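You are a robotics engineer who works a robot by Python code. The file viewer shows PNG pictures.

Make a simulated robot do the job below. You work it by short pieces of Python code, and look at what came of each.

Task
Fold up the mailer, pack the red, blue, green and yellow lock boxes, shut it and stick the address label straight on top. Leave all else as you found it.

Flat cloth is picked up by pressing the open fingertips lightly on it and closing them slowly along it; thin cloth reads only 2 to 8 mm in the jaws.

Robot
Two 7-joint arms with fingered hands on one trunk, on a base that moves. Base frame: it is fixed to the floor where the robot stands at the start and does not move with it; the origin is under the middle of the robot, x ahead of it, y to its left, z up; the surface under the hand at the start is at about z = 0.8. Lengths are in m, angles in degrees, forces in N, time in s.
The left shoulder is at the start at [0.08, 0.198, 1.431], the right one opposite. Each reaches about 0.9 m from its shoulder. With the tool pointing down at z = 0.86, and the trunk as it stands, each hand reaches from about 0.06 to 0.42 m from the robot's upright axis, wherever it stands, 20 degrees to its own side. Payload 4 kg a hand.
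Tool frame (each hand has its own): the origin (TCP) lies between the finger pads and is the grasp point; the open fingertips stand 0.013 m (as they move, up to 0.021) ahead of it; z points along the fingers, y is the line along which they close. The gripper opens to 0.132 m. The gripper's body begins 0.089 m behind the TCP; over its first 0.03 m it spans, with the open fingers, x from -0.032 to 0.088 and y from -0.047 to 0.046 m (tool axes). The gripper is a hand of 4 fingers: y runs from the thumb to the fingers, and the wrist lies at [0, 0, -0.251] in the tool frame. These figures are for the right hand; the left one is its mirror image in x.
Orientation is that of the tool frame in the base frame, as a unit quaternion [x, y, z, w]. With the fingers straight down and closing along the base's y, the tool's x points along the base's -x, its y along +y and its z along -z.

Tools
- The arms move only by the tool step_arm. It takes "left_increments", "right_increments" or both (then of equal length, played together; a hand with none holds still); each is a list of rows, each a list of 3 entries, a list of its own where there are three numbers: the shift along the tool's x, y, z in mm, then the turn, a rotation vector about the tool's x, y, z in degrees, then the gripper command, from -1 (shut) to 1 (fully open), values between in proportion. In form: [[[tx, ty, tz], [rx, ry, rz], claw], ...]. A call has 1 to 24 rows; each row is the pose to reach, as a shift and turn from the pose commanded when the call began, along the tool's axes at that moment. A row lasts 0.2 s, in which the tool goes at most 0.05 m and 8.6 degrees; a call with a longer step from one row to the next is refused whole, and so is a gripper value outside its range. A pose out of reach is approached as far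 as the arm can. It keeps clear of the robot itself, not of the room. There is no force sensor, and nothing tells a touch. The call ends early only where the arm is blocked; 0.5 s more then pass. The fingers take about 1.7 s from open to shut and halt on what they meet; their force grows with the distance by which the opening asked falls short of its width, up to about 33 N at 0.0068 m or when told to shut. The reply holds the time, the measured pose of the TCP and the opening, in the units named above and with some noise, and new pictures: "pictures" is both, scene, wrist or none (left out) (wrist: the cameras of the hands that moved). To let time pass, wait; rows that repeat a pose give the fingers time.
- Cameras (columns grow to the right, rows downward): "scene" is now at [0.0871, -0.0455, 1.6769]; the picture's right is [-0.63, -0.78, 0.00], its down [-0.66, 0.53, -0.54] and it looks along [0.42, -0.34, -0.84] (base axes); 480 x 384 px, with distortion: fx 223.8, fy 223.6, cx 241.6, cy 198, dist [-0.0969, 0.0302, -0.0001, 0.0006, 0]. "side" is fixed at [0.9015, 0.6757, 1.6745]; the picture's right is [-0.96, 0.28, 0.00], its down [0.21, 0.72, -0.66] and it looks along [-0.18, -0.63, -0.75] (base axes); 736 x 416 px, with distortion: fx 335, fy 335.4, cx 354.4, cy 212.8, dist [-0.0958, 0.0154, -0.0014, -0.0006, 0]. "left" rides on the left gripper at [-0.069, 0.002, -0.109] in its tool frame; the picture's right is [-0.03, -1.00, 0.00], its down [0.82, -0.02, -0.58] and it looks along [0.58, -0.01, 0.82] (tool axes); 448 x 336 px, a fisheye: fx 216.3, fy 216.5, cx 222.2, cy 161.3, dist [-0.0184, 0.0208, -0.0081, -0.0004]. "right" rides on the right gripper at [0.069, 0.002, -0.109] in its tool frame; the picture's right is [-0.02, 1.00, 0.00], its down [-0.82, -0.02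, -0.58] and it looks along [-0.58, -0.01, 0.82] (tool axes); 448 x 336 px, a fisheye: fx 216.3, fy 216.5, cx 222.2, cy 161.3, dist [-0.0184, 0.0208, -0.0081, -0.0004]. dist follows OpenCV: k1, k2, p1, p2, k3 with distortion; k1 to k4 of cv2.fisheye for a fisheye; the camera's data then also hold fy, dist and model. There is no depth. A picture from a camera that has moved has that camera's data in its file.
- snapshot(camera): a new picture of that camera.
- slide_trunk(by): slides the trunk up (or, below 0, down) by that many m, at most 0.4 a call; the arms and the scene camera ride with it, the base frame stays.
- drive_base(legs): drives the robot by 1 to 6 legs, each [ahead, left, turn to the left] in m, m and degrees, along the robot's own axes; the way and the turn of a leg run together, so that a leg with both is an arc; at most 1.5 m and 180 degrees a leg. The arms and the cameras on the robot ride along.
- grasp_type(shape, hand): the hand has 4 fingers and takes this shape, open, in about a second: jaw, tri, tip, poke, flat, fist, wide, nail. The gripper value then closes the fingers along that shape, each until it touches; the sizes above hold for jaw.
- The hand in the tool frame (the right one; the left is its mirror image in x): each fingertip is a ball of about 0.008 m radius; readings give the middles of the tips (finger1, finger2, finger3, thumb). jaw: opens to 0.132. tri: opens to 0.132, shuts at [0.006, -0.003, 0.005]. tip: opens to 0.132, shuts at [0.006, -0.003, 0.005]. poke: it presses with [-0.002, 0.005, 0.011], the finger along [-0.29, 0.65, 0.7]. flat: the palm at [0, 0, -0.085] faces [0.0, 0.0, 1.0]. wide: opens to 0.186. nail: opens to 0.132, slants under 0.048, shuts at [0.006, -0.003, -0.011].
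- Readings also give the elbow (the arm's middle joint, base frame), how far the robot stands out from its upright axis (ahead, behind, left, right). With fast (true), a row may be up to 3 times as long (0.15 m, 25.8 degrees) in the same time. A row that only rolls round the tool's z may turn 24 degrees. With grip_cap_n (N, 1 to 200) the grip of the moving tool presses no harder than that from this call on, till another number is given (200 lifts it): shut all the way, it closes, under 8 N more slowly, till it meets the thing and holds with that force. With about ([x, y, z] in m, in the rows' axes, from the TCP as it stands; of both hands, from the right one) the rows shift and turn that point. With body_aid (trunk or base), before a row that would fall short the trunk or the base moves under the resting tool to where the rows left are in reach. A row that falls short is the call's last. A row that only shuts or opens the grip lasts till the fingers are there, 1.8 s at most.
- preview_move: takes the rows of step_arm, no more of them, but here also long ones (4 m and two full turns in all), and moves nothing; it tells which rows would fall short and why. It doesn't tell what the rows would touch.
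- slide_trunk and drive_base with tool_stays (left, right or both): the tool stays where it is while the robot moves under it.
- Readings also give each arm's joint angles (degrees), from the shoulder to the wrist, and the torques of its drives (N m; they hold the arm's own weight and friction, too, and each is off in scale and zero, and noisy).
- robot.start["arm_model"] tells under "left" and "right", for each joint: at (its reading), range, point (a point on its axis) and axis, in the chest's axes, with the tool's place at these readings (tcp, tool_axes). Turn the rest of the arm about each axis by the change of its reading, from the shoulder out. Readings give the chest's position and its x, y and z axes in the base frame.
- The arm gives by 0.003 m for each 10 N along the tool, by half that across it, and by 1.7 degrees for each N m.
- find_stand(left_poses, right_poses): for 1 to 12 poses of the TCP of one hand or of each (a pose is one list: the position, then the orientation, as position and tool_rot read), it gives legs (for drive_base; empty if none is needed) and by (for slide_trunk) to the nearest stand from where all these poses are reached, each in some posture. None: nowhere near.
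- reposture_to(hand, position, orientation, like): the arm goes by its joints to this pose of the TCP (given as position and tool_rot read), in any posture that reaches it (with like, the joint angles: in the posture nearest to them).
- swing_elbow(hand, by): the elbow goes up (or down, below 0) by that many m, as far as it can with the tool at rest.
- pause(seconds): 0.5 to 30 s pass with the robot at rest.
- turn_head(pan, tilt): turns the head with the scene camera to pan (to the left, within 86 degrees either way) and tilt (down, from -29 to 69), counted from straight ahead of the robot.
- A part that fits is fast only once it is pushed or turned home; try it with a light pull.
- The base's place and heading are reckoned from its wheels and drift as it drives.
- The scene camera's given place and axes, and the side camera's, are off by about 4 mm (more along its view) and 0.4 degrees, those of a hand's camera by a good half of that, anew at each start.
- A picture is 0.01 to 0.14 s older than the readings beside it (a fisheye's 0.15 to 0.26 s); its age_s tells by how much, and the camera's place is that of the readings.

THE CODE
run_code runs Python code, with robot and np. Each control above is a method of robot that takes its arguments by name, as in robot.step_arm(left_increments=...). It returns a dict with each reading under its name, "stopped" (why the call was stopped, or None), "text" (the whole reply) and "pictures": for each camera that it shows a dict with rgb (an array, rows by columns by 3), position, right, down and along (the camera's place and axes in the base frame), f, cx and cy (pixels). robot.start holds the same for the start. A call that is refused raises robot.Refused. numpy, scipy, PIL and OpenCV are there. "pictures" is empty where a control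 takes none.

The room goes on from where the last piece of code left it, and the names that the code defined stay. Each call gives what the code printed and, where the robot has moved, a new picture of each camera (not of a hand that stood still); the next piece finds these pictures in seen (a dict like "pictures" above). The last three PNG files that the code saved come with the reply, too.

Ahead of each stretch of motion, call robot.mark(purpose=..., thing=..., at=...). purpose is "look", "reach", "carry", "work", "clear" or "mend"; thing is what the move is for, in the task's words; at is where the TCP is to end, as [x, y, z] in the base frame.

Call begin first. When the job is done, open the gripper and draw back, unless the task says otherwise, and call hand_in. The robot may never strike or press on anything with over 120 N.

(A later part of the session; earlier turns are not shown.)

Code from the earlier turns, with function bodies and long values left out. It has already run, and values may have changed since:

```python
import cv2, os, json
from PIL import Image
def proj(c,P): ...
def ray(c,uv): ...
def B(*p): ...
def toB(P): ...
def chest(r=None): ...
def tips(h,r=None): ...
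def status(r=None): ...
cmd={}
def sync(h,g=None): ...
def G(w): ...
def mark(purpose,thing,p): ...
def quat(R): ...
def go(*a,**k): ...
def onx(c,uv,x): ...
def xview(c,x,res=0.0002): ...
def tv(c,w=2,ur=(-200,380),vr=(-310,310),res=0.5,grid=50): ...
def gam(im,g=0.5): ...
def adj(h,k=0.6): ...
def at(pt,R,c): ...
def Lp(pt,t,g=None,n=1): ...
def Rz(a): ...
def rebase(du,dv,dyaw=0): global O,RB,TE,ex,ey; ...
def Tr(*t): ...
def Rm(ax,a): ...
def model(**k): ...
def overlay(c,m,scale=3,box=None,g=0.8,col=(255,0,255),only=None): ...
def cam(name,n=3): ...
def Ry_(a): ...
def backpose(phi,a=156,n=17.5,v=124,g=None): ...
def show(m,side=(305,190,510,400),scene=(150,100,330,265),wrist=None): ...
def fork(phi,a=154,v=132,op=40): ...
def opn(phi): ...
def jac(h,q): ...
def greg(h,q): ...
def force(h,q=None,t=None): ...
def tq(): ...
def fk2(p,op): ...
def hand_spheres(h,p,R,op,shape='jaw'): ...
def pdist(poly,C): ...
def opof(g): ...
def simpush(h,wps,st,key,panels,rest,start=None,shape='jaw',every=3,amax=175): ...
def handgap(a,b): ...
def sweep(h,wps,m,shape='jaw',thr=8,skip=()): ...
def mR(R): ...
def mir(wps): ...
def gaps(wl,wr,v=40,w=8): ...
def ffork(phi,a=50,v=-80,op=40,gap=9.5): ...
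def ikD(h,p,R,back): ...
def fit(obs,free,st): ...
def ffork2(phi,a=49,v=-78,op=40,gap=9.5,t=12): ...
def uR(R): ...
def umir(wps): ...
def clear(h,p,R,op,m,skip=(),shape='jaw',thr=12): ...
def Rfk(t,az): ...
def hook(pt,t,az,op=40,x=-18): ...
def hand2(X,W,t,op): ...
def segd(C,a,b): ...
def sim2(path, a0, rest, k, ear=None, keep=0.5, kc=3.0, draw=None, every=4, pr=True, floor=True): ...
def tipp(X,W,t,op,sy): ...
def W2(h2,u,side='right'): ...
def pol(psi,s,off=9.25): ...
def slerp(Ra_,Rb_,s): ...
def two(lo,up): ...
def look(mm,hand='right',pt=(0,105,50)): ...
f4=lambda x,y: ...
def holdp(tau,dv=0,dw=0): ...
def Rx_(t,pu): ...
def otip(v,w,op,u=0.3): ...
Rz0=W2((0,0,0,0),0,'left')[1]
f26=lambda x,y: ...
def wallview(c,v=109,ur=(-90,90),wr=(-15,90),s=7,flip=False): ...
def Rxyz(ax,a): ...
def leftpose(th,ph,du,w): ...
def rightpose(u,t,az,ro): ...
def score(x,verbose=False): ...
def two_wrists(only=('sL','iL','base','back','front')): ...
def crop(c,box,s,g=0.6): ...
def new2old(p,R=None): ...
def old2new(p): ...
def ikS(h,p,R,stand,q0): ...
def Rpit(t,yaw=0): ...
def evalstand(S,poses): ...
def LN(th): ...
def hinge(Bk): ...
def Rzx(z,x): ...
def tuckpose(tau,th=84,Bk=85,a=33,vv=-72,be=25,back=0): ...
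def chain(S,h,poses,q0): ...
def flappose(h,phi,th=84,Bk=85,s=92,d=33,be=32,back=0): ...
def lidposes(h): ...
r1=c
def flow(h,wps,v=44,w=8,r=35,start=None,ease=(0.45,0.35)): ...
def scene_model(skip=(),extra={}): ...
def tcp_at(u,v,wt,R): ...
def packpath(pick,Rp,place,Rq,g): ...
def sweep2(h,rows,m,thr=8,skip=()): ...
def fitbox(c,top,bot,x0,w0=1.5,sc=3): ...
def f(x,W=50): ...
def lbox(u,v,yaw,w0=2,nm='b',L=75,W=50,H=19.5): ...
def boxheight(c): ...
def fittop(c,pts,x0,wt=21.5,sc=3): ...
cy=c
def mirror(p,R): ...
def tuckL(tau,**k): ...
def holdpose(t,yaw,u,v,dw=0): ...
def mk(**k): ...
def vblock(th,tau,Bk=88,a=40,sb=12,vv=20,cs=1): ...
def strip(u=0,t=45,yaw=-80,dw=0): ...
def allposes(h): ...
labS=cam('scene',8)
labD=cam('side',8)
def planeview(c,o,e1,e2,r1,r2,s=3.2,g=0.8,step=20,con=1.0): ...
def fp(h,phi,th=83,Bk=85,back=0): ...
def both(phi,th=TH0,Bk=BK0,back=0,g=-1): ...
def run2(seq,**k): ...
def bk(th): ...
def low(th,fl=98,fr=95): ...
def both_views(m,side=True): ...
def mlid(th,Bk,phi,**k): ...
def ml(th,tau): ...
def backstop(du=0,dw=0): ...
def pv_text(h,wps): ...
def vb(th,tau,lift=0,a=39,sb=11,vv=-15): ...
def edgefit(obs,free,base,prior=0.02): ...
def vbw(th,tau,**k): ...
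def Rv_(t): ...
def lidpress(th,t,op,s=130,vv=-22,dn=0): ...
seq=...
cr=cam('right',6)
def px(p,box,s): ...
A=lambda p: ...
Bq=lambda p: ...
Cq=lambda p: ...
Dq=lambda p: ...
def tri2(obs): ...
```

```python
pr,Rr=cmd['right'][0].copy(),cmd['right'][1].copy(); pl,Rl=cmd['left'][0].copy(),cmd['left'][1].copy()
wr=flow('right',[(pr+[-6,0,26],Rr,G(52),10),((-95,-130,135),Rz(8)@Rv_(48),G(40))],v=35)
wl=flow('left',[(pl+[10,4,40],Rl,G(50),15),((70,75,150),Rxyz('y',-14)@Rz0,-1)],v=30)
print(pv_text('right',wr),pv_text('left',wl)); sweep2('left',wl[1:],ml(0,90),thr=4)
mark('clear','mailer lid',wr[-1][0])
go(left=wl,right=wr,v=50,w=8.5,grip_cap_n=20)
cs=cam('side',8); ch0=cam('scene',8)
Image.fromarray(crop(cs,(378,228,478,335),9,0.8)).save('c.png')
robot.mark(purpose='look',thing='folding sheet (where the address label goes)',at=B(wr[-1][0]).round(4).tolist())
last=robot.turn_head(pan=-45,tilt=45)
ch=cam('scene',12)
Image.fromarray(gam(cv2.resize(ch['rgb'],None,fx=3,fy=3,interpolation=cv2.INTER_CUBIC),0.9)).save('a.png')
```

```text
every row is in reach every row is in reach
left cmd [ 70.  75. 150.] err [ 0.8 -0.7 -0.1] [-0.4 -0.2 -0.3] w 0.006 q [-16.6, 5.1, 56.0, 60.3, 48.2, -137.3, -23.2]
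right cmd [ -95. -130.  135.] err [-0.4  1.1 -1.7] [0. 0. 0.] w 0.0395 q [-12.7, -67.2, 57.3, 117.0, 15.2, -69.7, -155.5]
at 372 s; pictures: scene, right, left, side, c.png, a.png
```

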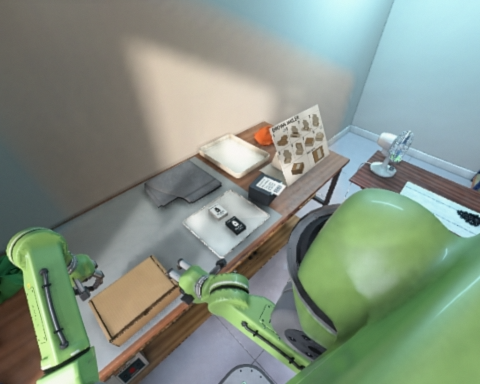

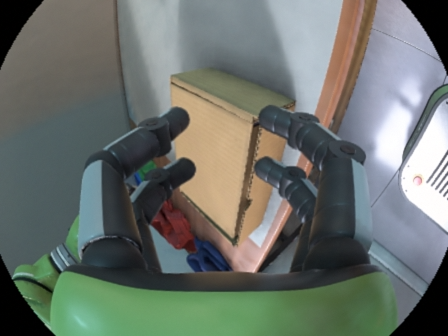

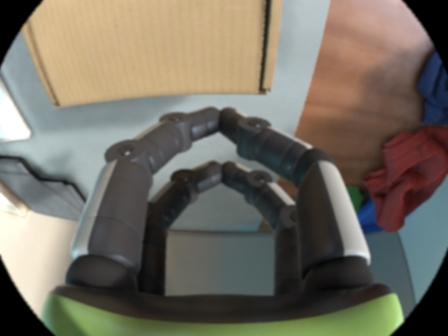

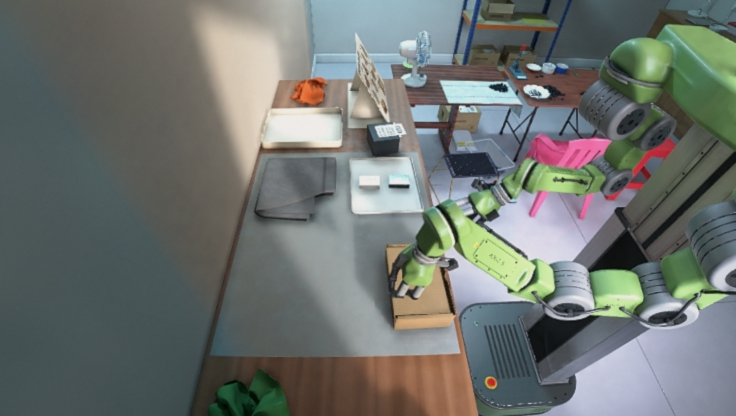

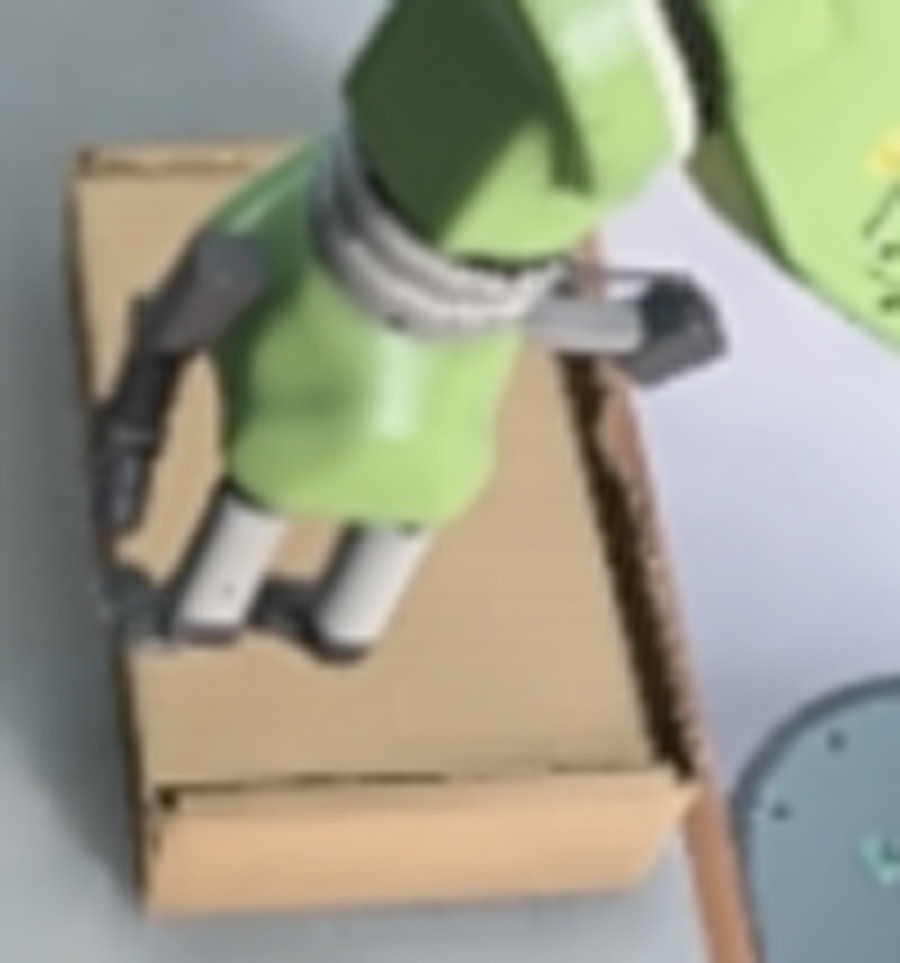

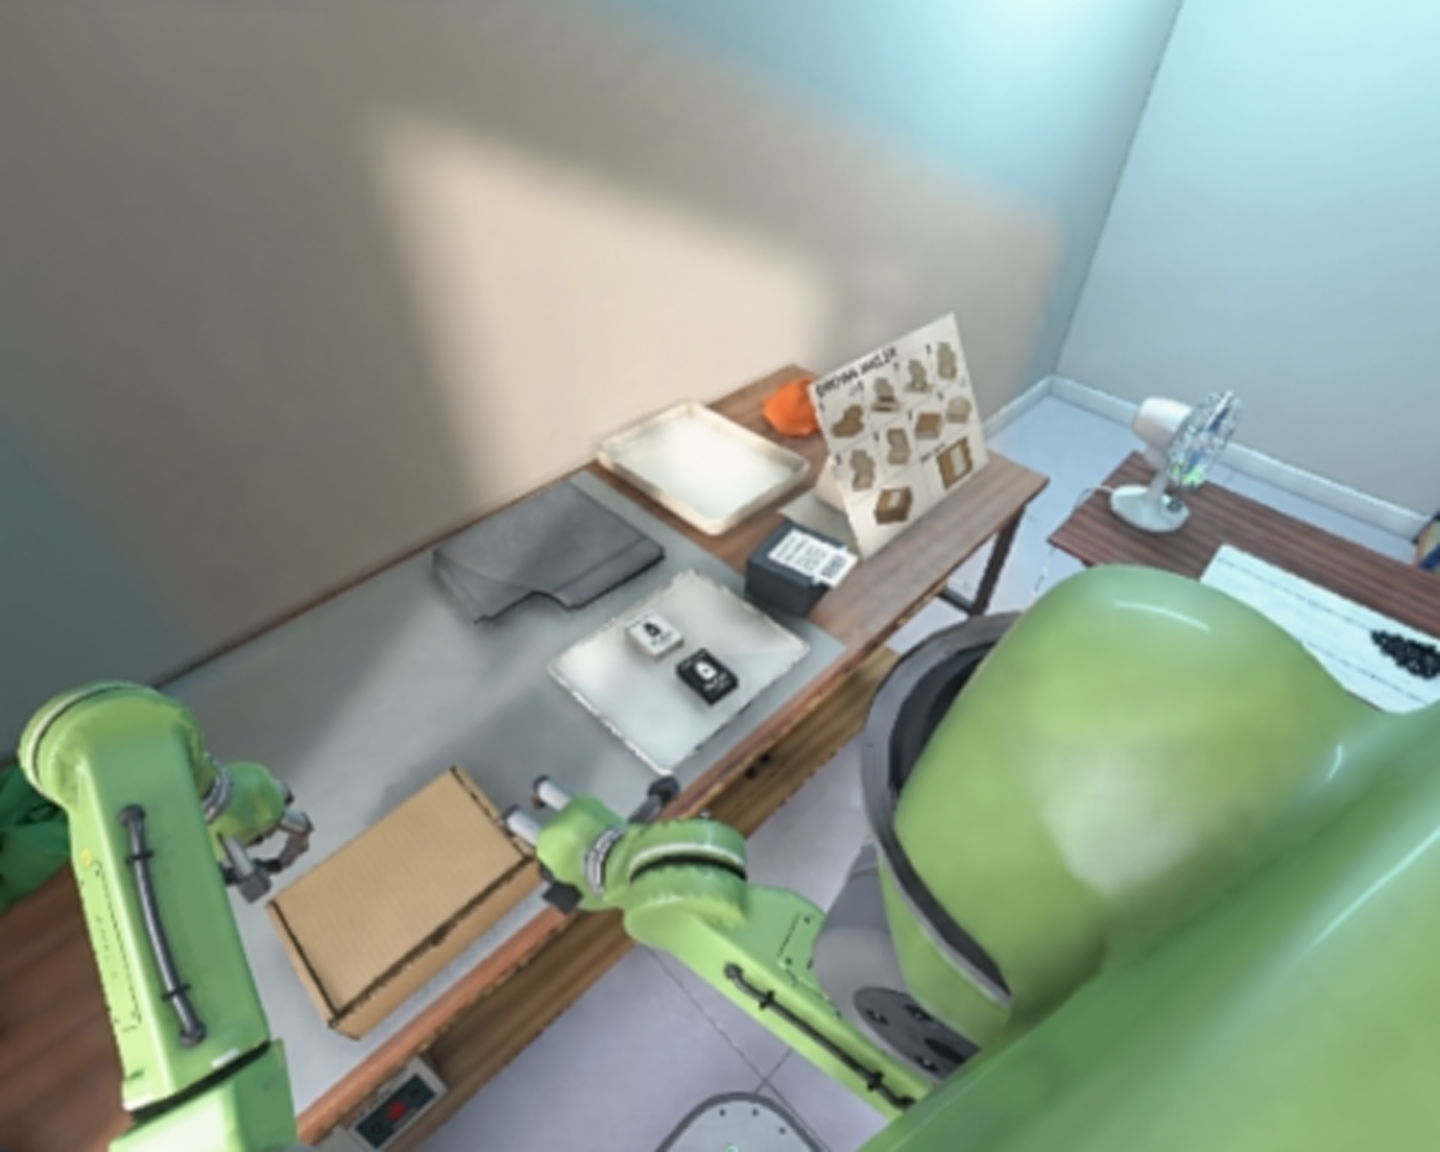

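```python
def sheetview(c,corners,W=1100,H=950):
    D=np.array([ray(c,np.array(q,float))[0] for q in corners]); ax=D.mean(0); ax/=np.linalg.norm(ax); e1=np.cross(ax,[0,0,1.]); e1/=np.linalg.norm(e1); e2=np.cross(ax,e1)
    P=np.c_[D@e1,D@e2]/(D@ax)[:,None]
    Hm=cv2.getPerspectiveTransform(np.float32([[0,0],[W,0],[W,H],[0,H]]),P.astype(np.float32))
    X,Y=np.meshgrid(np.arange(W),np.arange(H)); q=np.c_[X.ravel(),Y.ravel(),np.ones(X.size)]@Hm.T; q=q[:,:2]/q[:,2:]
    uv=proj(c,c['position']+ax+q[:,:1]*e1+q[:,1:]*e2).astype(np.float32).reshape(H,W,2)
    return cv2.remap(c['rgb'],uv[...,0],uv[...,1],cv2.INTER_LANCZOS4)
Image.fromarray(sheetview(ch,[px(p,(0,0),3) for p in ((807,385),(953,313),(989,461),(863,556))])).save('a.png')
```

```text
at 372 s; pictures: a.png
```

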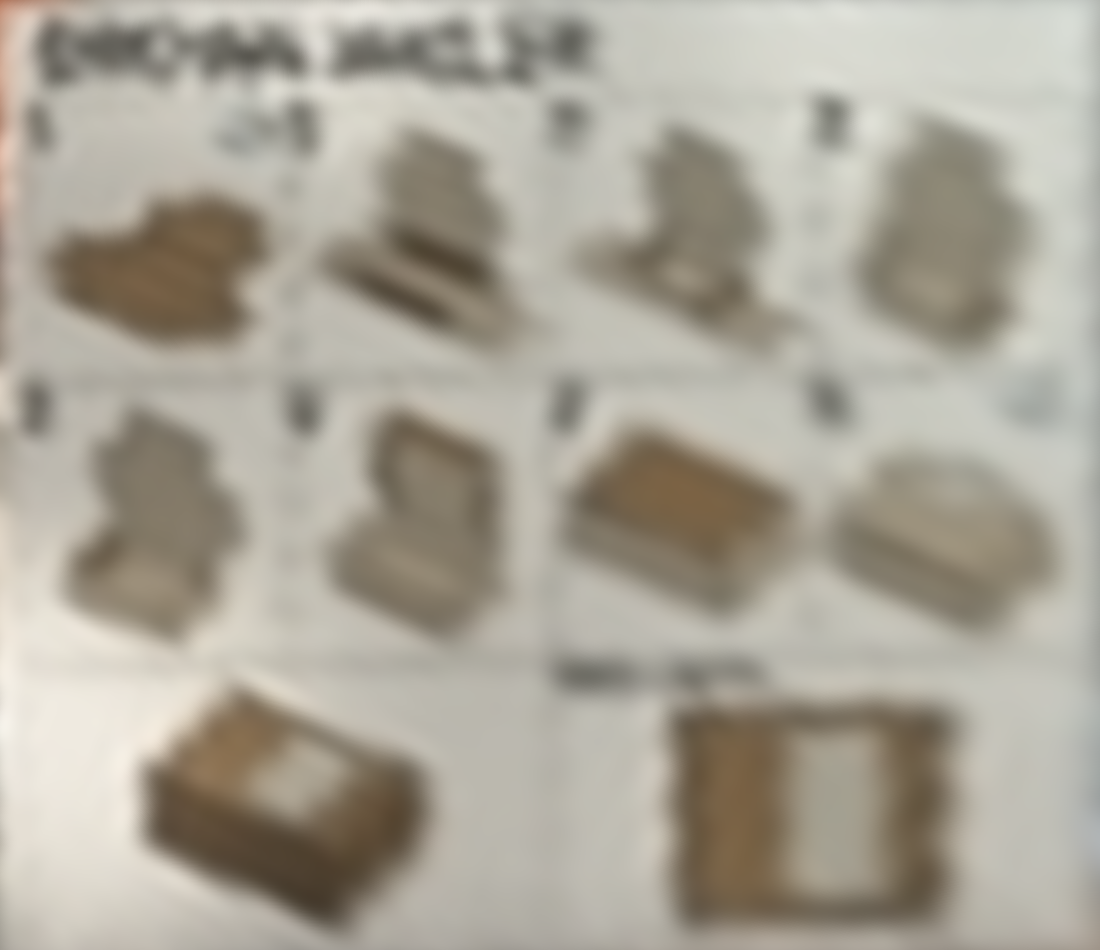

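```python
LABC=np.array([-34.5,-688,75.5]); LY=10.2
def labpick(back=0,t=82,inn=12,dw=0):
    R=Rz(LY)@Rv_(t); return LABC+Rz(LY)@[inn,0,0]+[0,0,dw]-(5+back)*R[:,2],R
def labplace(t=72,v=-15,h=33):
    R=Rv_(t); return np.array([-42,v,70+h])-5*R[:,2],R
print(toB(chest()[0]))
q0=last['right_joint angles']
for S in [(-560,-290,485,0),(-580,-340,485,0),(-600,-400,485,0)]:
    d=np.array([S[0],S[1],0])-toB(chest()[0])*[1,1,0]
    chain(S,'right',[('ride',cmd['right'][0]+d,cmd['right'][1]),('pre',*labpick(55)),('pick',*labpick()),('lift',labpick(20)[0]+[0,0,60],Rv_(75))],q0)
for S in [(-560,0,485,0),(-580,-40,485,0)]:
    chain(S,'right',[('ride',labpick(20)[0]+[0,330,60],Rv_(75)),('place',*labplace()),('out',labplace()[0]+[-45,0,10],Rv_(72))],[15,-40,30,95,60,-50,-165])
```

```text
[-510.899     8.4641  483.6   ]
(-560, -290, 485, 0) right
   ride [-12, -66, 56, 117, 16, -70, -156]
   pre [59, 0, -15, 107, -123, 82, -109]
   pick [49, 4, -16, 101, -119, 71, -105]
   lift [47, -5, -10, 122, -140, 66, -75]
(-580, -340, 485, 0) right
   ride [-12, -66, 56, 117, 16, -70, -156]
   pre [49, -4, -16, 111, -120, 71, -103]
   pick [40, 1, -16, 105, -117, 60, -99]
   lift [36, -8, -11, 125, -145, 56, -64]
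(-600, -400, 485, 0) right
   ride [-12, -66, 56, 117, 16, -70, -156]
   pre [9, -11, -26, 123, -9, -2, -172] FAIL 29826
   pick [7, -2, -26, 115, -8, -3, -172] FAIL 24885
   lift [11, -9, -12, 131, 14, -42, -172] FAIL 12943
(-560, 0, 485, 0) right
   ride [20, -11, -12, 135, 20, -51, -172] FAIL 24839
   place [-43, -6, -12, 122, -38, -61, -107]
   out [-50, -12, -12, 128, -39, -69, -101]
(-580, -40, 485, 0) right
   ride [14, -11, -12, 133, 16, -45, -172] FAIL 18170
   place [-46, 1, -12, 115, -39, -65, -104]
   out [-52, -4, -12, 121, -39, -72, -99]
at 372 s; pictures: none, as the robot has not moved
```

```python
def Rw(t,roll=180): return Rv_(t)@Rxyz('z',roll)
def labpick(back=0,t=82,inn=12,dw=0):
    R=Rz(LY)@Rw(t); return LABC+Rz(LY)@[inn,0,0]+[0,0,dw]-(5+back)*R[:,2],R
def labplace(t=72,v=-15,h=33):
    R=Rw(t); return np.array([-42,v,70+h])-5*R[:,2],R
for S in [(-560,-290,485,0),(-580,-340,485,0)]:
    d=np.array([S[0],S[1],0])-toB(chest()[0])*[1,1,0]
    pr=cmd['right'][0]+d
    chain(S,'right',[('ride',pr,cmd['right'][1]),('r60',pr+[20,-50,0],Rz(8)@Rw(55,60)),('r120',pr+[40,-130,-10],Rz(8)@Rw(65,120)),('pre',*labpick(55)),('pick',*labpick()),('lift',labpick(20)[0]+[0,0,60],Rw(75))],q0)
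for S in [(-560,0,485,0),(-580,-40,485,0)]:
    chain(S,'right',[('ride',labpick(20)[0]+[0,330,60],Rw(75)),('mid',np.array([-45,-170,130.]),Rw(72)),('place',*labplace()),('out',labplace()[0]+[-45,0,10],Rw(72))],[45,-30,25,95,100,-60,-80])
```

```text
(-560, -290, 485, 0) right
   ride [-12, -66, 56, 117, 16, -70, -156]
   r60 [8, -66, 55, 114, 32, -59, -124]
   r120 [34, -61, 57, 101, 67, -60, -102]
   pre [59, -32, 51, 63, 107, -80, -72]
   pick [49, -26, 48, 59, 105, -69, -76]
   lift [47, -45, 64, 74, 82, -58, -56]
(-580, -340, 485, 0) right
   ride [-12, -66, 56, 117, 16, -70, -156]
   r60 [8, -66, 55, 114, 32, -59, -124]
   r120 [34, -61, 57, 101, 67, -60, -102]
   pre [49, -37, 51, 69, 104, -69, -75]
   pick [40, -30, 48, 63, 102, -58, -79]
   lift [36, -50, 67, 75, 75, -46, -55]
(-560, 0, 485, 0) right
   ride [40, -36, 38, 98, 73, -56, -45]
   mid [-8, -47, 40, 105, -8, -32, 25]
   place [-43, -29, 31, 97, -42, -58, 77]
   out [-50, -35, 31, 103, -43, -66, 83]
(-580, -40, 485, 0) right
   ride [30, -38, 41, 97, 63, -45, -40]
   mid [-17, -41, 39, 102, -21, -38, 42]
   place [-46, -22, 32, 89, -42, -61, 80]
   out [-52, -28, 33, 95, -42, -69, 85]
at 372 s; pictures: none, as the robot has not moved
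```

```python
mark('reach','address label',labpick()[0])
last=robot.drive_base(legs=[[-0.07,-0.32,0]]); print(last['stopped'])
sync('left'); sync('right'); status(); print(toB(chest()[0]))
ch=cam('scene',12); chL=ch
Image.fromarray(gam(cv2.resize(ch['rgb'],None,fx=3,fy=3,interpolation=cv2.INTER_CUBIC),0.9)).save('a.png')
pr=cmd['right'][0]; pp,Rp=labpick(50)
wr=flow('right',[(pr+[18,-55,0],Rz(6)@Rw(55,60),G(38),40),(pr+[40,-150,-18],Rz(8)@Rw(67,120),G(34),40),(labpick(72)[0]+[0,6,3],Rz(LY)@Rw(80,172),G(30),25),(pp,Rp,G(30))],w=8.3)
print(len(wr),pv_text('right',wr+[(*labpick(),G(20))]))
```

```text
None
t 374.5 stopped None chest z 1.283
left p [  -1.5 -247.6  151.5] z [ 0.243 -0.006 -0.97 ] y [-0.007 -1.     0.005] w 0.0 jaw q [-16.6, 5.2, 56.0, 60.1, 48.2, -137.5, -23.1] tq [-0.08, 14.38, 13.07, 6.46, -0.1, 0.03, 0.11]
right p [-166.9 -450.6  133.7] z [ 0.736  0.103 -0.67 ] y [-0.663 -0.091 -0.743] w 0.0394 jaw q [-12.6, -67.2, 57.3, 117.0, 15.3, -69.8, -155.6] tq [-0.44, -0.86, 7.48, 6.85, -0.16, 0.6, 0.03]
[-580.1542 -312.9005  483.    ]
24 right hand would fall short: row 7, 8, 9, 10, 11, 12, 13, 14, 15, 16, 17, 18, 19, 20, 21, 22, 23, 24 (row 7: the arm would meet the robot's body; short by 0.005 m and 5.0 degrees; another posture of the arm reaches the last pose;
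at 374 s; pictures: scene, right, left, side, a.png
```

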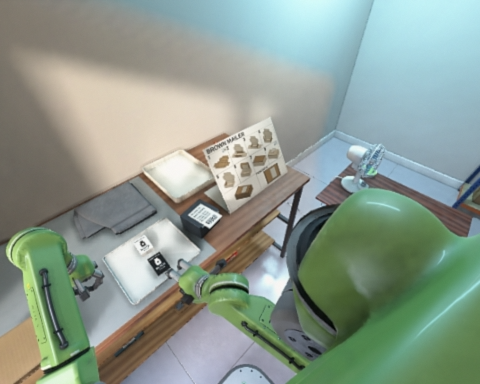

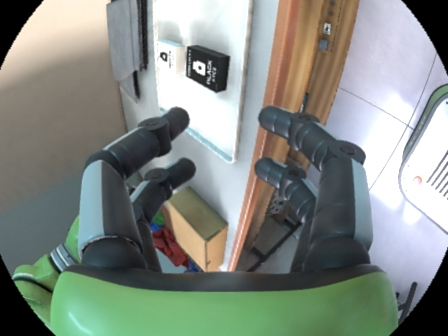

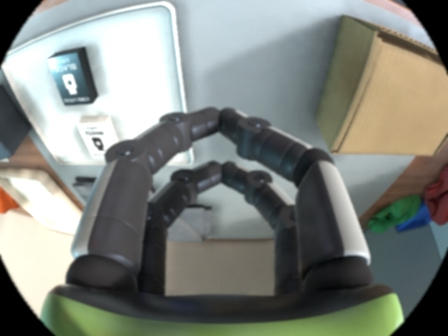

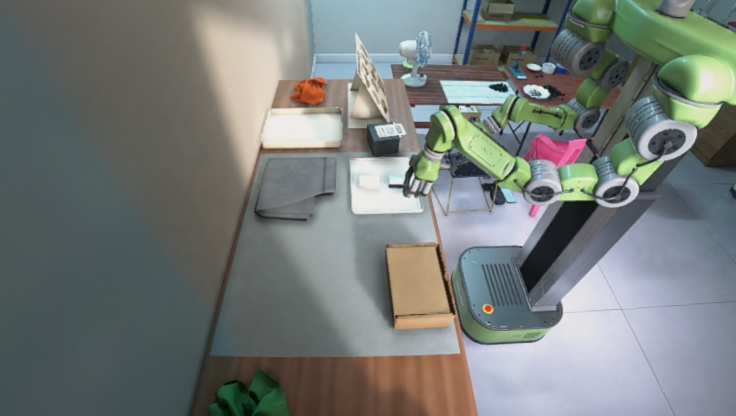

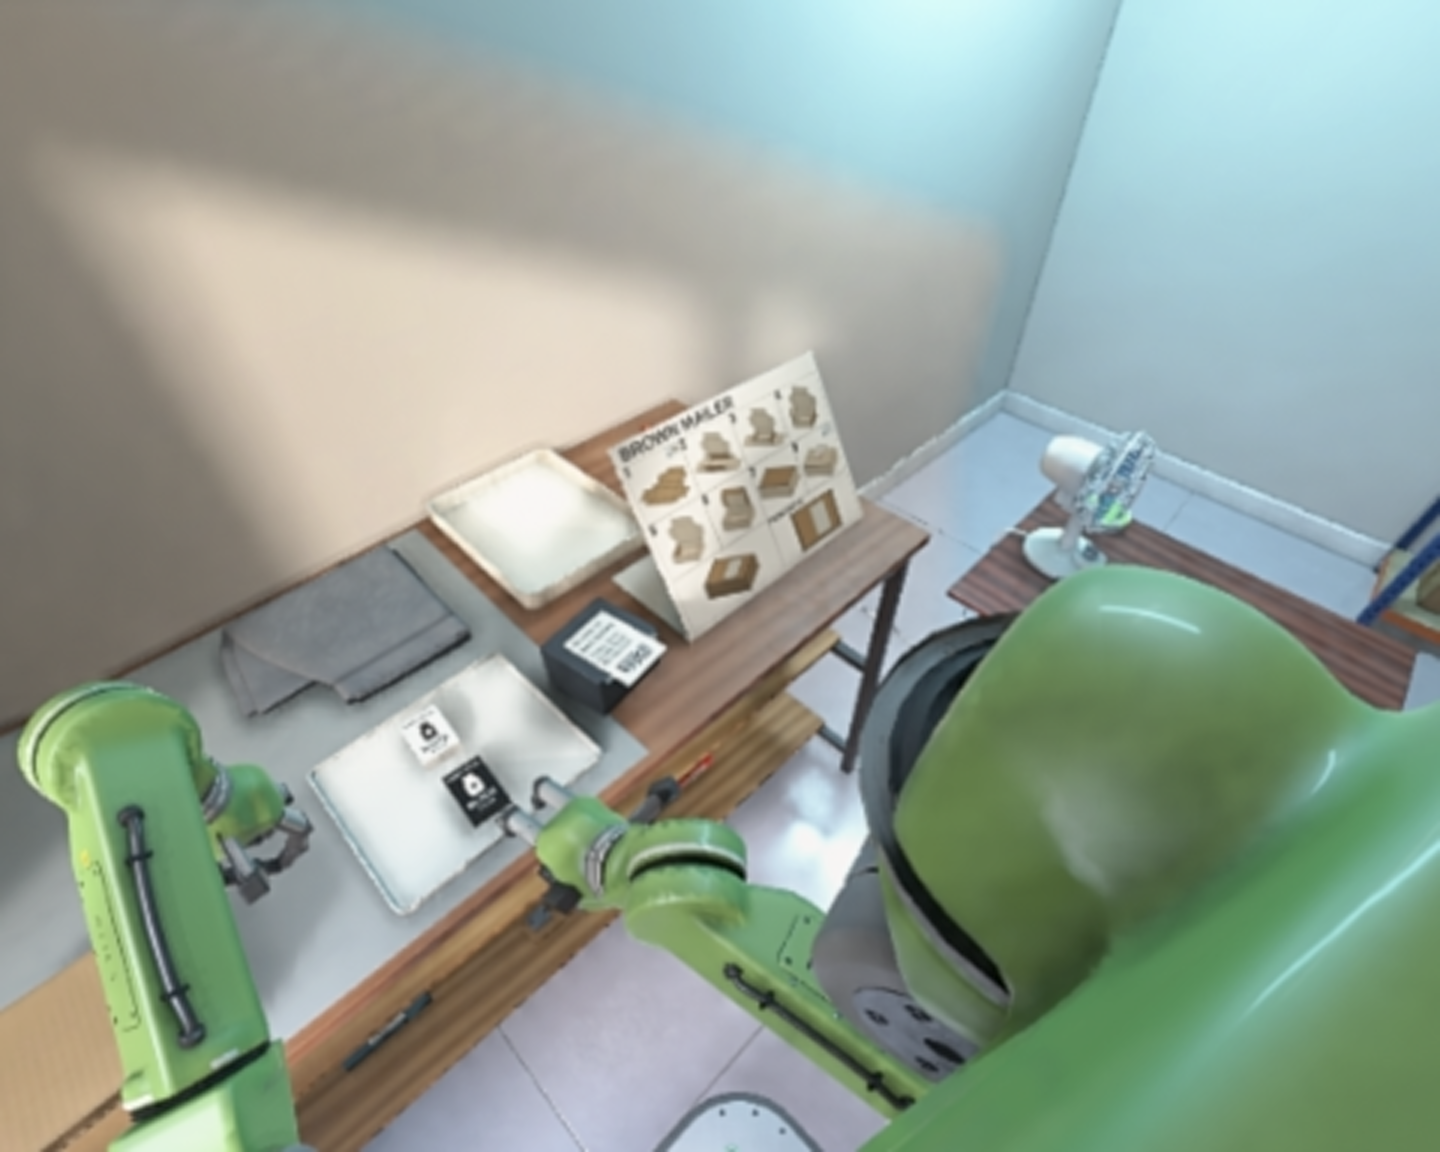

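```python
Image.fromarray(sheetview(ch,[px(p,(0,0),3) for p in ((608,446),(811,350),(863,516),(690,641))])).save('a.png')
dC=(np.array([92.6,-607.3])+np.array([-11.8,-629.5]))/2+Rz(LY)[:2,:2]@[0,-57]
DISP=lbox(dC[0],dC[1],LY,0,'disp',108,114,75); DISP['label']=np.array([[71,-631.5,75.5],[86,-706,75.5],[-28,-726.5,75.5],[-41.3,-649,75.5]])
c2={}
for key in ((-80,-485,48,0),(-60,-490,45,0),(-70,-500,50,-10),(-40,-490,45,-8)):
    u1,v1,t1_,y1=key
    wr=flow('right',[((u1,v1,135),Rz(y1)@Rw(t1_,45),G(38),40),((u1/2-30,-600,130),Rz(y1/2+2)@Rw(62,110),G(34),40),(labpick(66)[0]+[0,8,6],Rz(LY)@Rw(80,170),G(30),25),(pp,Rp,G(30))],w=8.3)
    c2[key]=wr; print(key,len(wr),pv_text('right',wr+[(*labpick(),G(20))])); sweep2('right',wr,DISP,thr=10)
```

```text
(-80, -485, 48, 0) 24 every row is in reach
(-60, -490, 45, 0) 25 every row is in reach
(-70, -500, 50, -10) 25 every row is in reach
(-40, -490, 45, -8) 25 every row is in reach
at 374 s; pictures: scene, side, a.png
```

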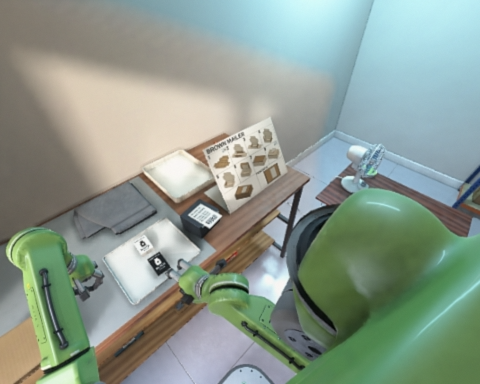

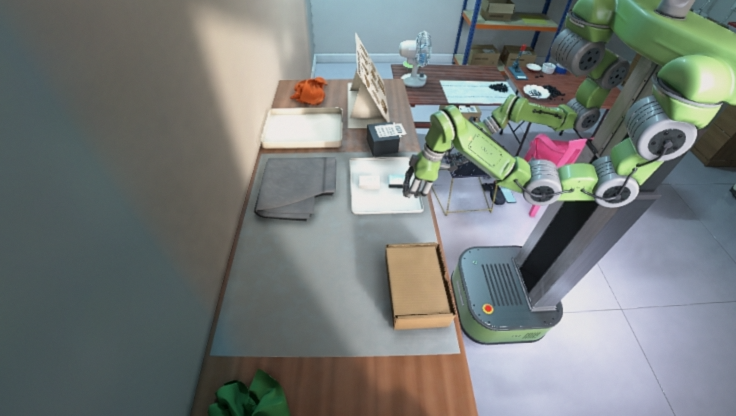

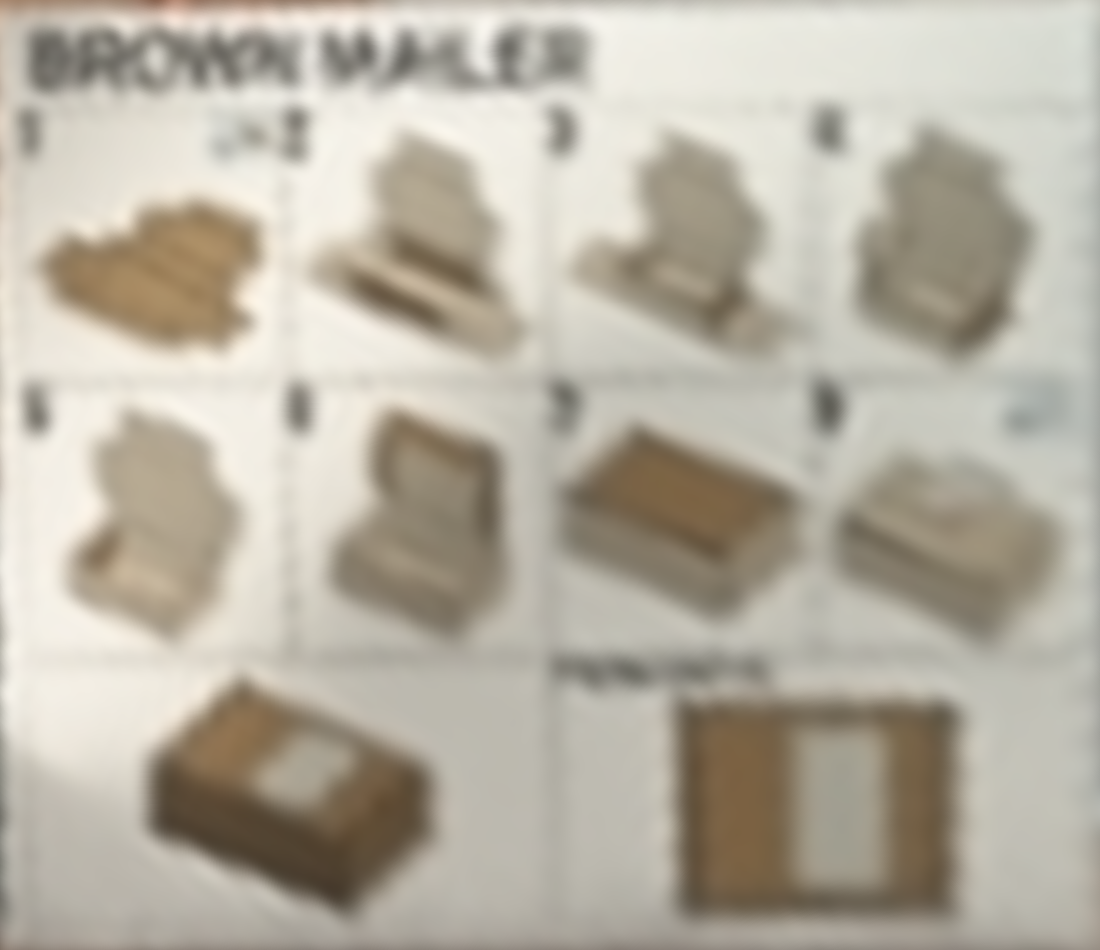

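```python
wr=c2[(-80,-485,48,0)]
go(right=wr,v=50,w=8.6)
cr=cam('right',8); cpre=cr
Image.fromarray(overlay(cr,DISP,3,g=0.8)).save('a.png')
Image.fromarray(overlay(cam('scene',8),DISP,9,(165,180,275,280))).save('b.png')
print(tips('right').round(1))
```

```text
STOPPED stopped in row 10 (right hand): the arm was blocked (arm near the robot's body); the commanded pose is now the measured one
time: 377.4
left_position: [0.5328, 0.0425, 0.9504]
left_tool_rot: [0.983, -0.135, 0.121, 0.02]
left_grip_width: 0.0
left_shape: jaw
left_fingertips: [[-0.0181, 0.0064, 0.005], [0.0185, 0.0039, 0.0041], [0.0181, -0.0058, 0.0043], [-0.0175, -0.004, 0.0049]]
left_joint angles: [-16.6, 5.0, 56.2, 60.2, 48.3, -137.6, -23.0]
left_joint torques: [-0.22, 13.98, 13.43, 6.53, -0.08, 0.02, 0.12]
left_elbow: [0.2368, 0.2072, 1.0678]
right_position: [0.3884, -0.196, 0.9337]
right_tool_rot: [-0.123, 0.895, -0.151, 0.402]
right_grip_width: 0.037
right_shape: jaw
right_fingertips: [[0.0185, 0.0258, 0.0053], 
t 377.4 stopped stopped in row 10 (right hand): the arm was blocked (arm near the robot's body); the commanded pose is now the measured one chest z 1.2846
left p [  -1.1 -244.9  150.4] z [ 0.243 -0.008 -0.97 ] y [-0.007 -1.     0.007] w 0.0 jaw q [-16.6, 5.0, 56.2, 60.2, 48.3, -137.6, -23.0] tq [-0.22, 13.98, 13.43, 6.53, -0.08, 0.02, 0.12]
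right p [ -77.4 -513.   133.7] z [ 0.775  0.034 -0.631] y [-0.339  0.865 -0.369] w 0.037 jaw q [2.9, -53.9, 64.1, 99.2, 23.7, -68.9, -105.3] tq [-0.1, 2.18, 9.79, 6.94, 0.02, 0.68, 0.02]
Traceback (most recent call last):
  File "code191", line 3, in <module>
    go(right=wr,v=50,w=8.6)
    ~~^^^^^^^^^^^^^^^^^^^^^
  File "code11", line 9, in go
    status(); raise RuntimeError('stopped')
              ^^^^^^^^^^^^^^^^^^^^^^^^^^^^^
RuntimeError: stopped
at 377 s; pictures: scene, right, side
```

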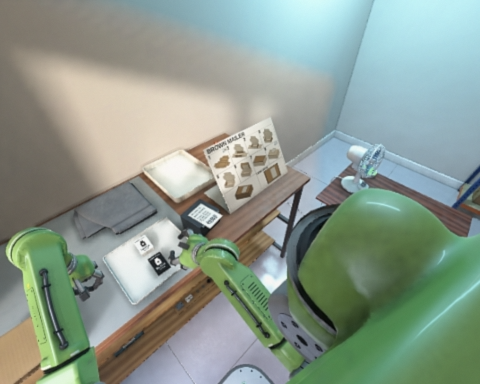

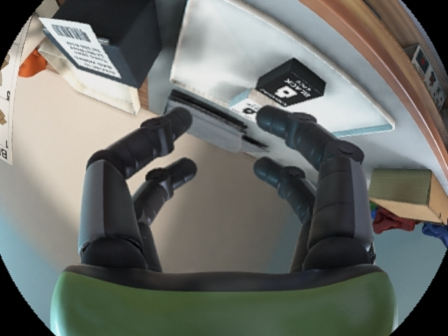

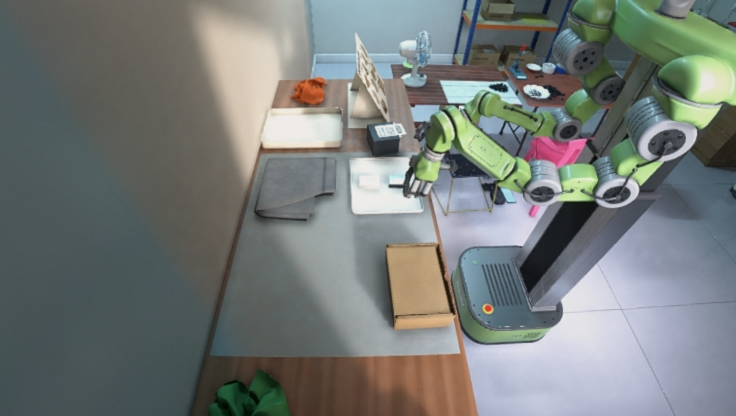

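```python
pp,Rp=labpick(50)
wr=flow('right',[((-66,-605,128),Rz(3)@Rw(62,115),G(34),40),(labpick(62)[0]+[0,8,6],Rz(LY)@Rw(80,170),G(30),25),(pp,Rp,G(30))],w=8.3)
for S in [(-580,-313,484,0),(-650,-313,484,0),(-680,-313,484,0)]:
    q=last['right_joint angles']; out=[]
    for p,R,g in [tuple(cmd['right'])]*3+wr+[(*labpick(),0),(labpick(20)[0]+[0,0,50],Rw(78),0)]:
        q,e1,e2=ikS('right',p,R,S,q); out.append((int(q[0]),int(q[1]))+(('F',) if e1>1e-3 else ()))
    print(S,out[2::2],q.round(0))
```

```text
(-580, -313, 484, 0) [(3, -53), (9, -53), (17, -53), (23, -52), (31, -49), (40, -45), (47, -40), (52, -35), (51, -32), (40, -43)] [ 41. -43.  61.  73.  84. -49. -63.]
(-650, -313, 484, 0) [(2, -38), (7, -38), (13, -38), (18, -37), (24, -36), (32, -33), (38, -29), (42, -24), (42, -21), (32, -30)] [ 33. -30.  59.  63.  77. -41. -59.]
(-680, -313, 484, 0) [(2, -31), (6, -31), (11, -31), (16, -31), (22, -29), (29, -27), (35, -23), (39, -18), (39, -15), (30, -24)] [ 30. -25.  58.  58.  75. -38. -58.]
at 377 s; pictures: none, as the robot has not moved
```

```python
mark('mend','room for the right arm on its way to the address label',cmd['right'][0])
last=robot.drive_base(legs=[[-0.09,0,0]],tool_stays='right'); print(last['stopped'])
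sync('left'); sync('right'); status(); print(toB(chest()[0]))
wr=flow('right',[((-66,-605,128),Rz(3)@Rw(62,115),G(34),40),(labpick(62)[0]+[0,8,6],Rz(LY)@Rw(80,170),G(30),25),(pp,Rp,G(30))],w=8.3)
t1=pv_text('right',wr+[(*labpick(),G(20))]); print(t1); sweep2('right',wr,DISP,thr=10)
if t1.startswith('every'):
    mark('reach','address label',labpick()[0])
    go(right=wr,v=50,w=8.6)
    cr=cam('right',8); cpre=cr
    Image.fromarray(overlay(cr,DISP,3,g=0.8)).save('a.png')
    Image.fromarray(overlay(cam('scene',8),DISP,9,(165,160,275,260))).save('b.png')
    print(tips('right').round(1))
```

```text
None
t 379.8 stopped None chest z 1.2833
left p [ -90.1 -248.6  151.3] z [ 0.243 -0.008 -0.97 ] y [-0.007 -1.     0.007] w 0.0 jaw q [-16.6, 5.0, 56.2, 60.2, 48.3, -137.6, -23.0] tq [-0.11, 13.33, 13.62, 6.69, -0.07, -0.04, 0.13]
right p [ -76.9 -513.   133.9] z [ 0.776  0.032 -0.63 ] y [-0.334  0.868 -0.367] w 0.0368 jaw q [2.0, -34.2, 64.4, 80.7, 23.4, -70.7, -103.6] tq [-0.41, 5.63, 11.49, 7.39, -0.07, 0.72, 0.02]
[-671.5438 -312.709   483.3   ]
every row is in reach
right cmd [ -76.3 -695.5   83.2] err [0.8 0.7 0.4] [ 0.1 -0.   0.2] w 0.0307 q [40.5, -17.6, 43.7, 57.6, 100.7, -59.1, -75.9]
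[[ -71.5 -675.4  105.5]
 [ -64.2 -711.3  106.1]
 [ -70.4 -712.1   58.8]
 [ -77.4 -676.2   59.6]]
at 383 s; pictures: scene, right, left, side, a.png, b.png
```

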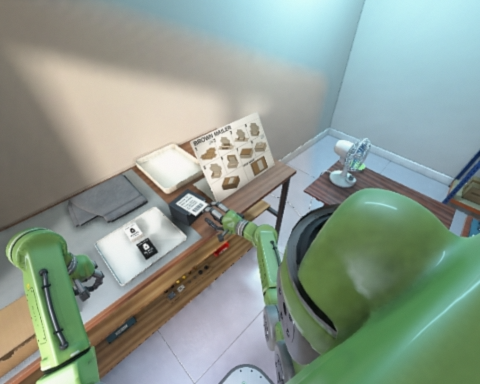

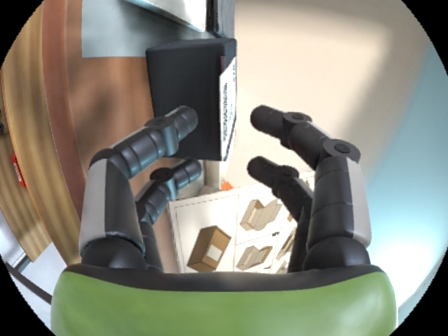

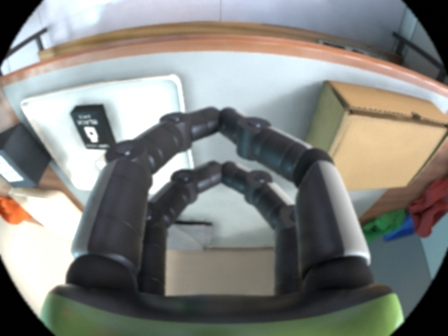

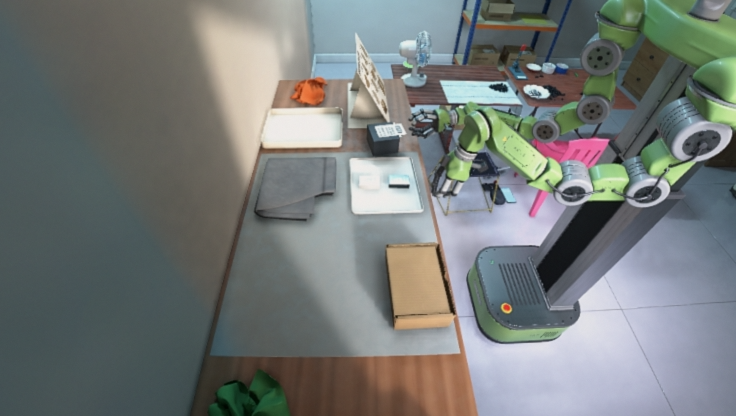

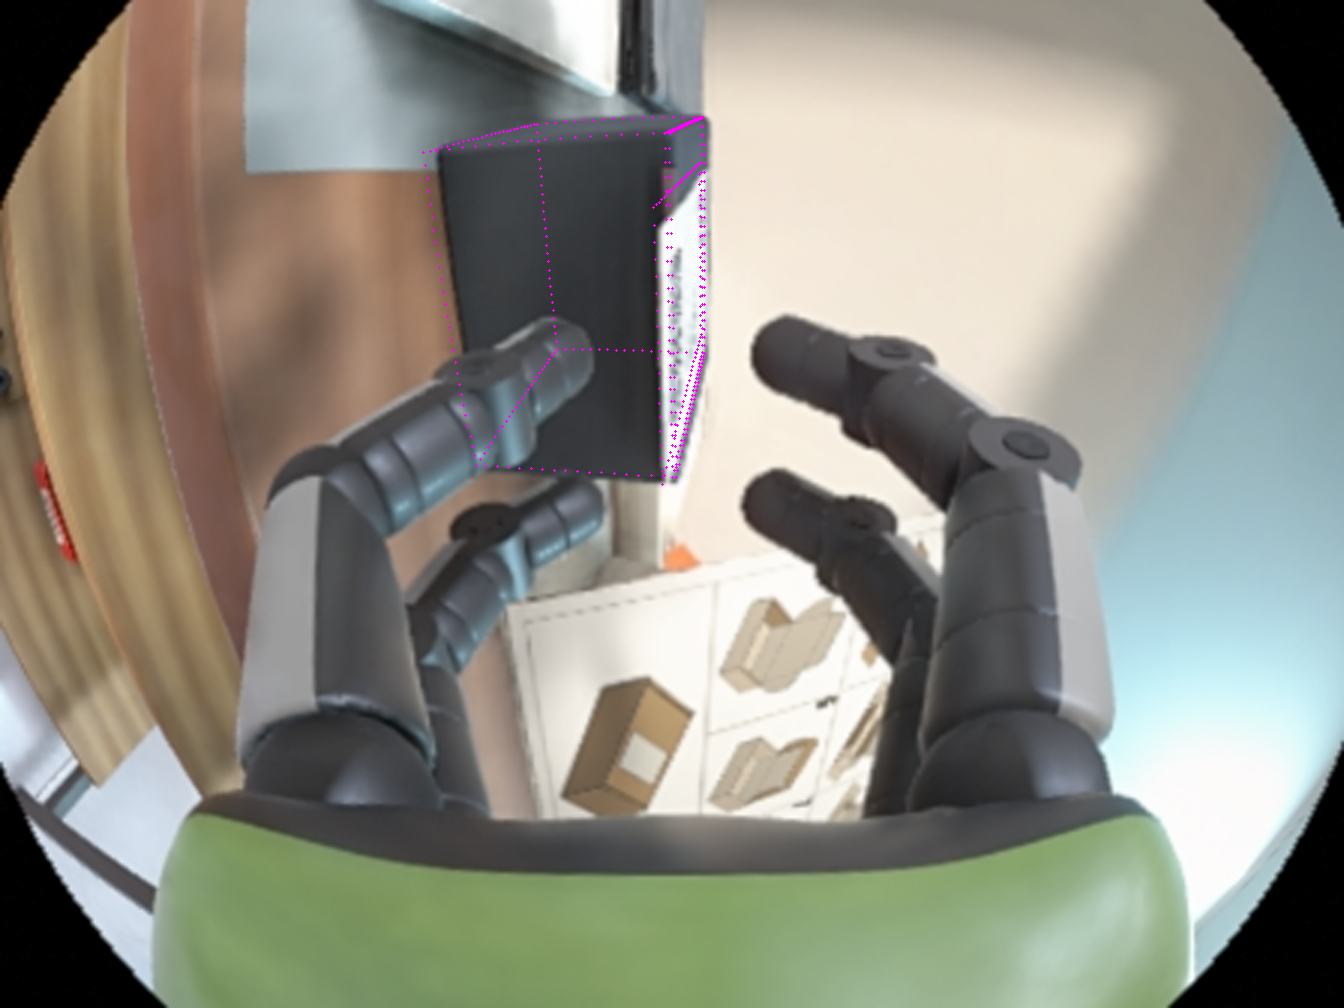

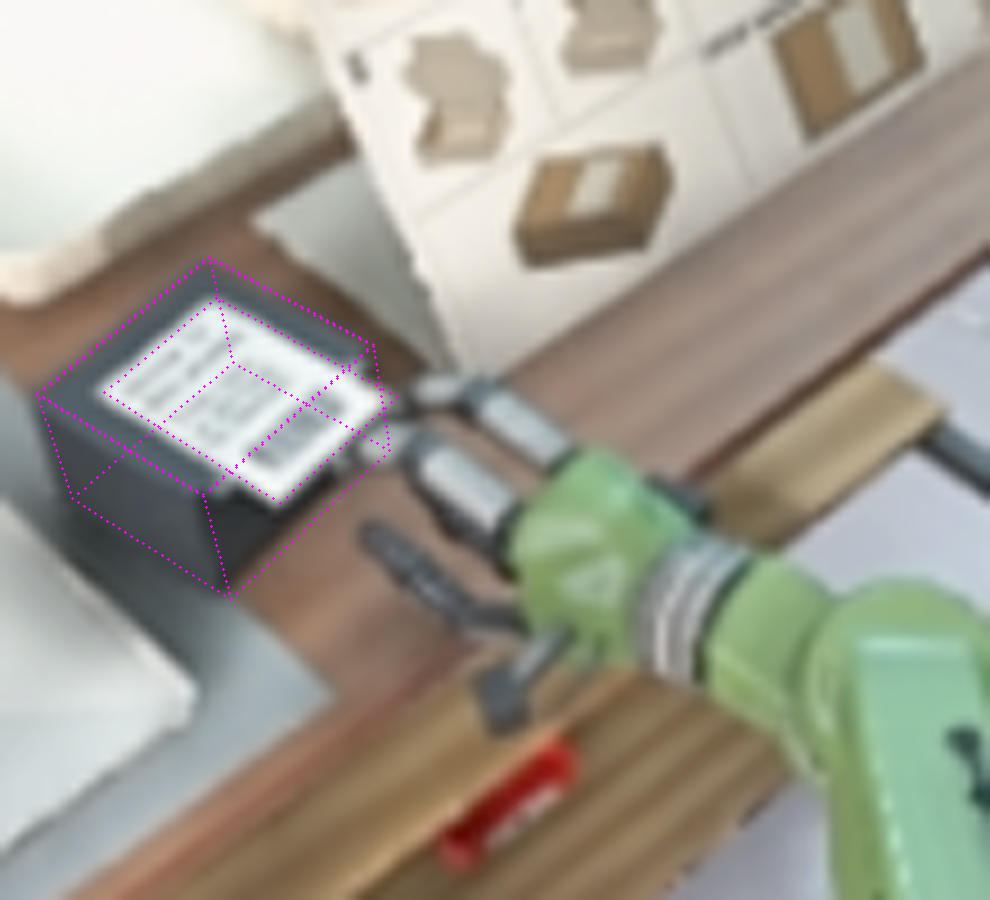

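```python
ch=cam('scene',12); cs=cam('side',12)
Image.fromarray(crop(cpre,(195,30,260,175),7,0.8)).save('a.png')
Image.fromarray(planeview(chL,(0,0,76.5),(0,-1,0),(1,0,0),(590,770),(-70,110),s=5,g=1.0,step=10)).save('b.png')
Image.fromarray(planeview(cs,(0,0,76.5),(0,-1,0),(1,0,0),(590,770),(-70,110),s=5,g=1.0,step=10)).save('c.png')
```

```text
at 383 s; pictures: a.png, b.png, c.png
```

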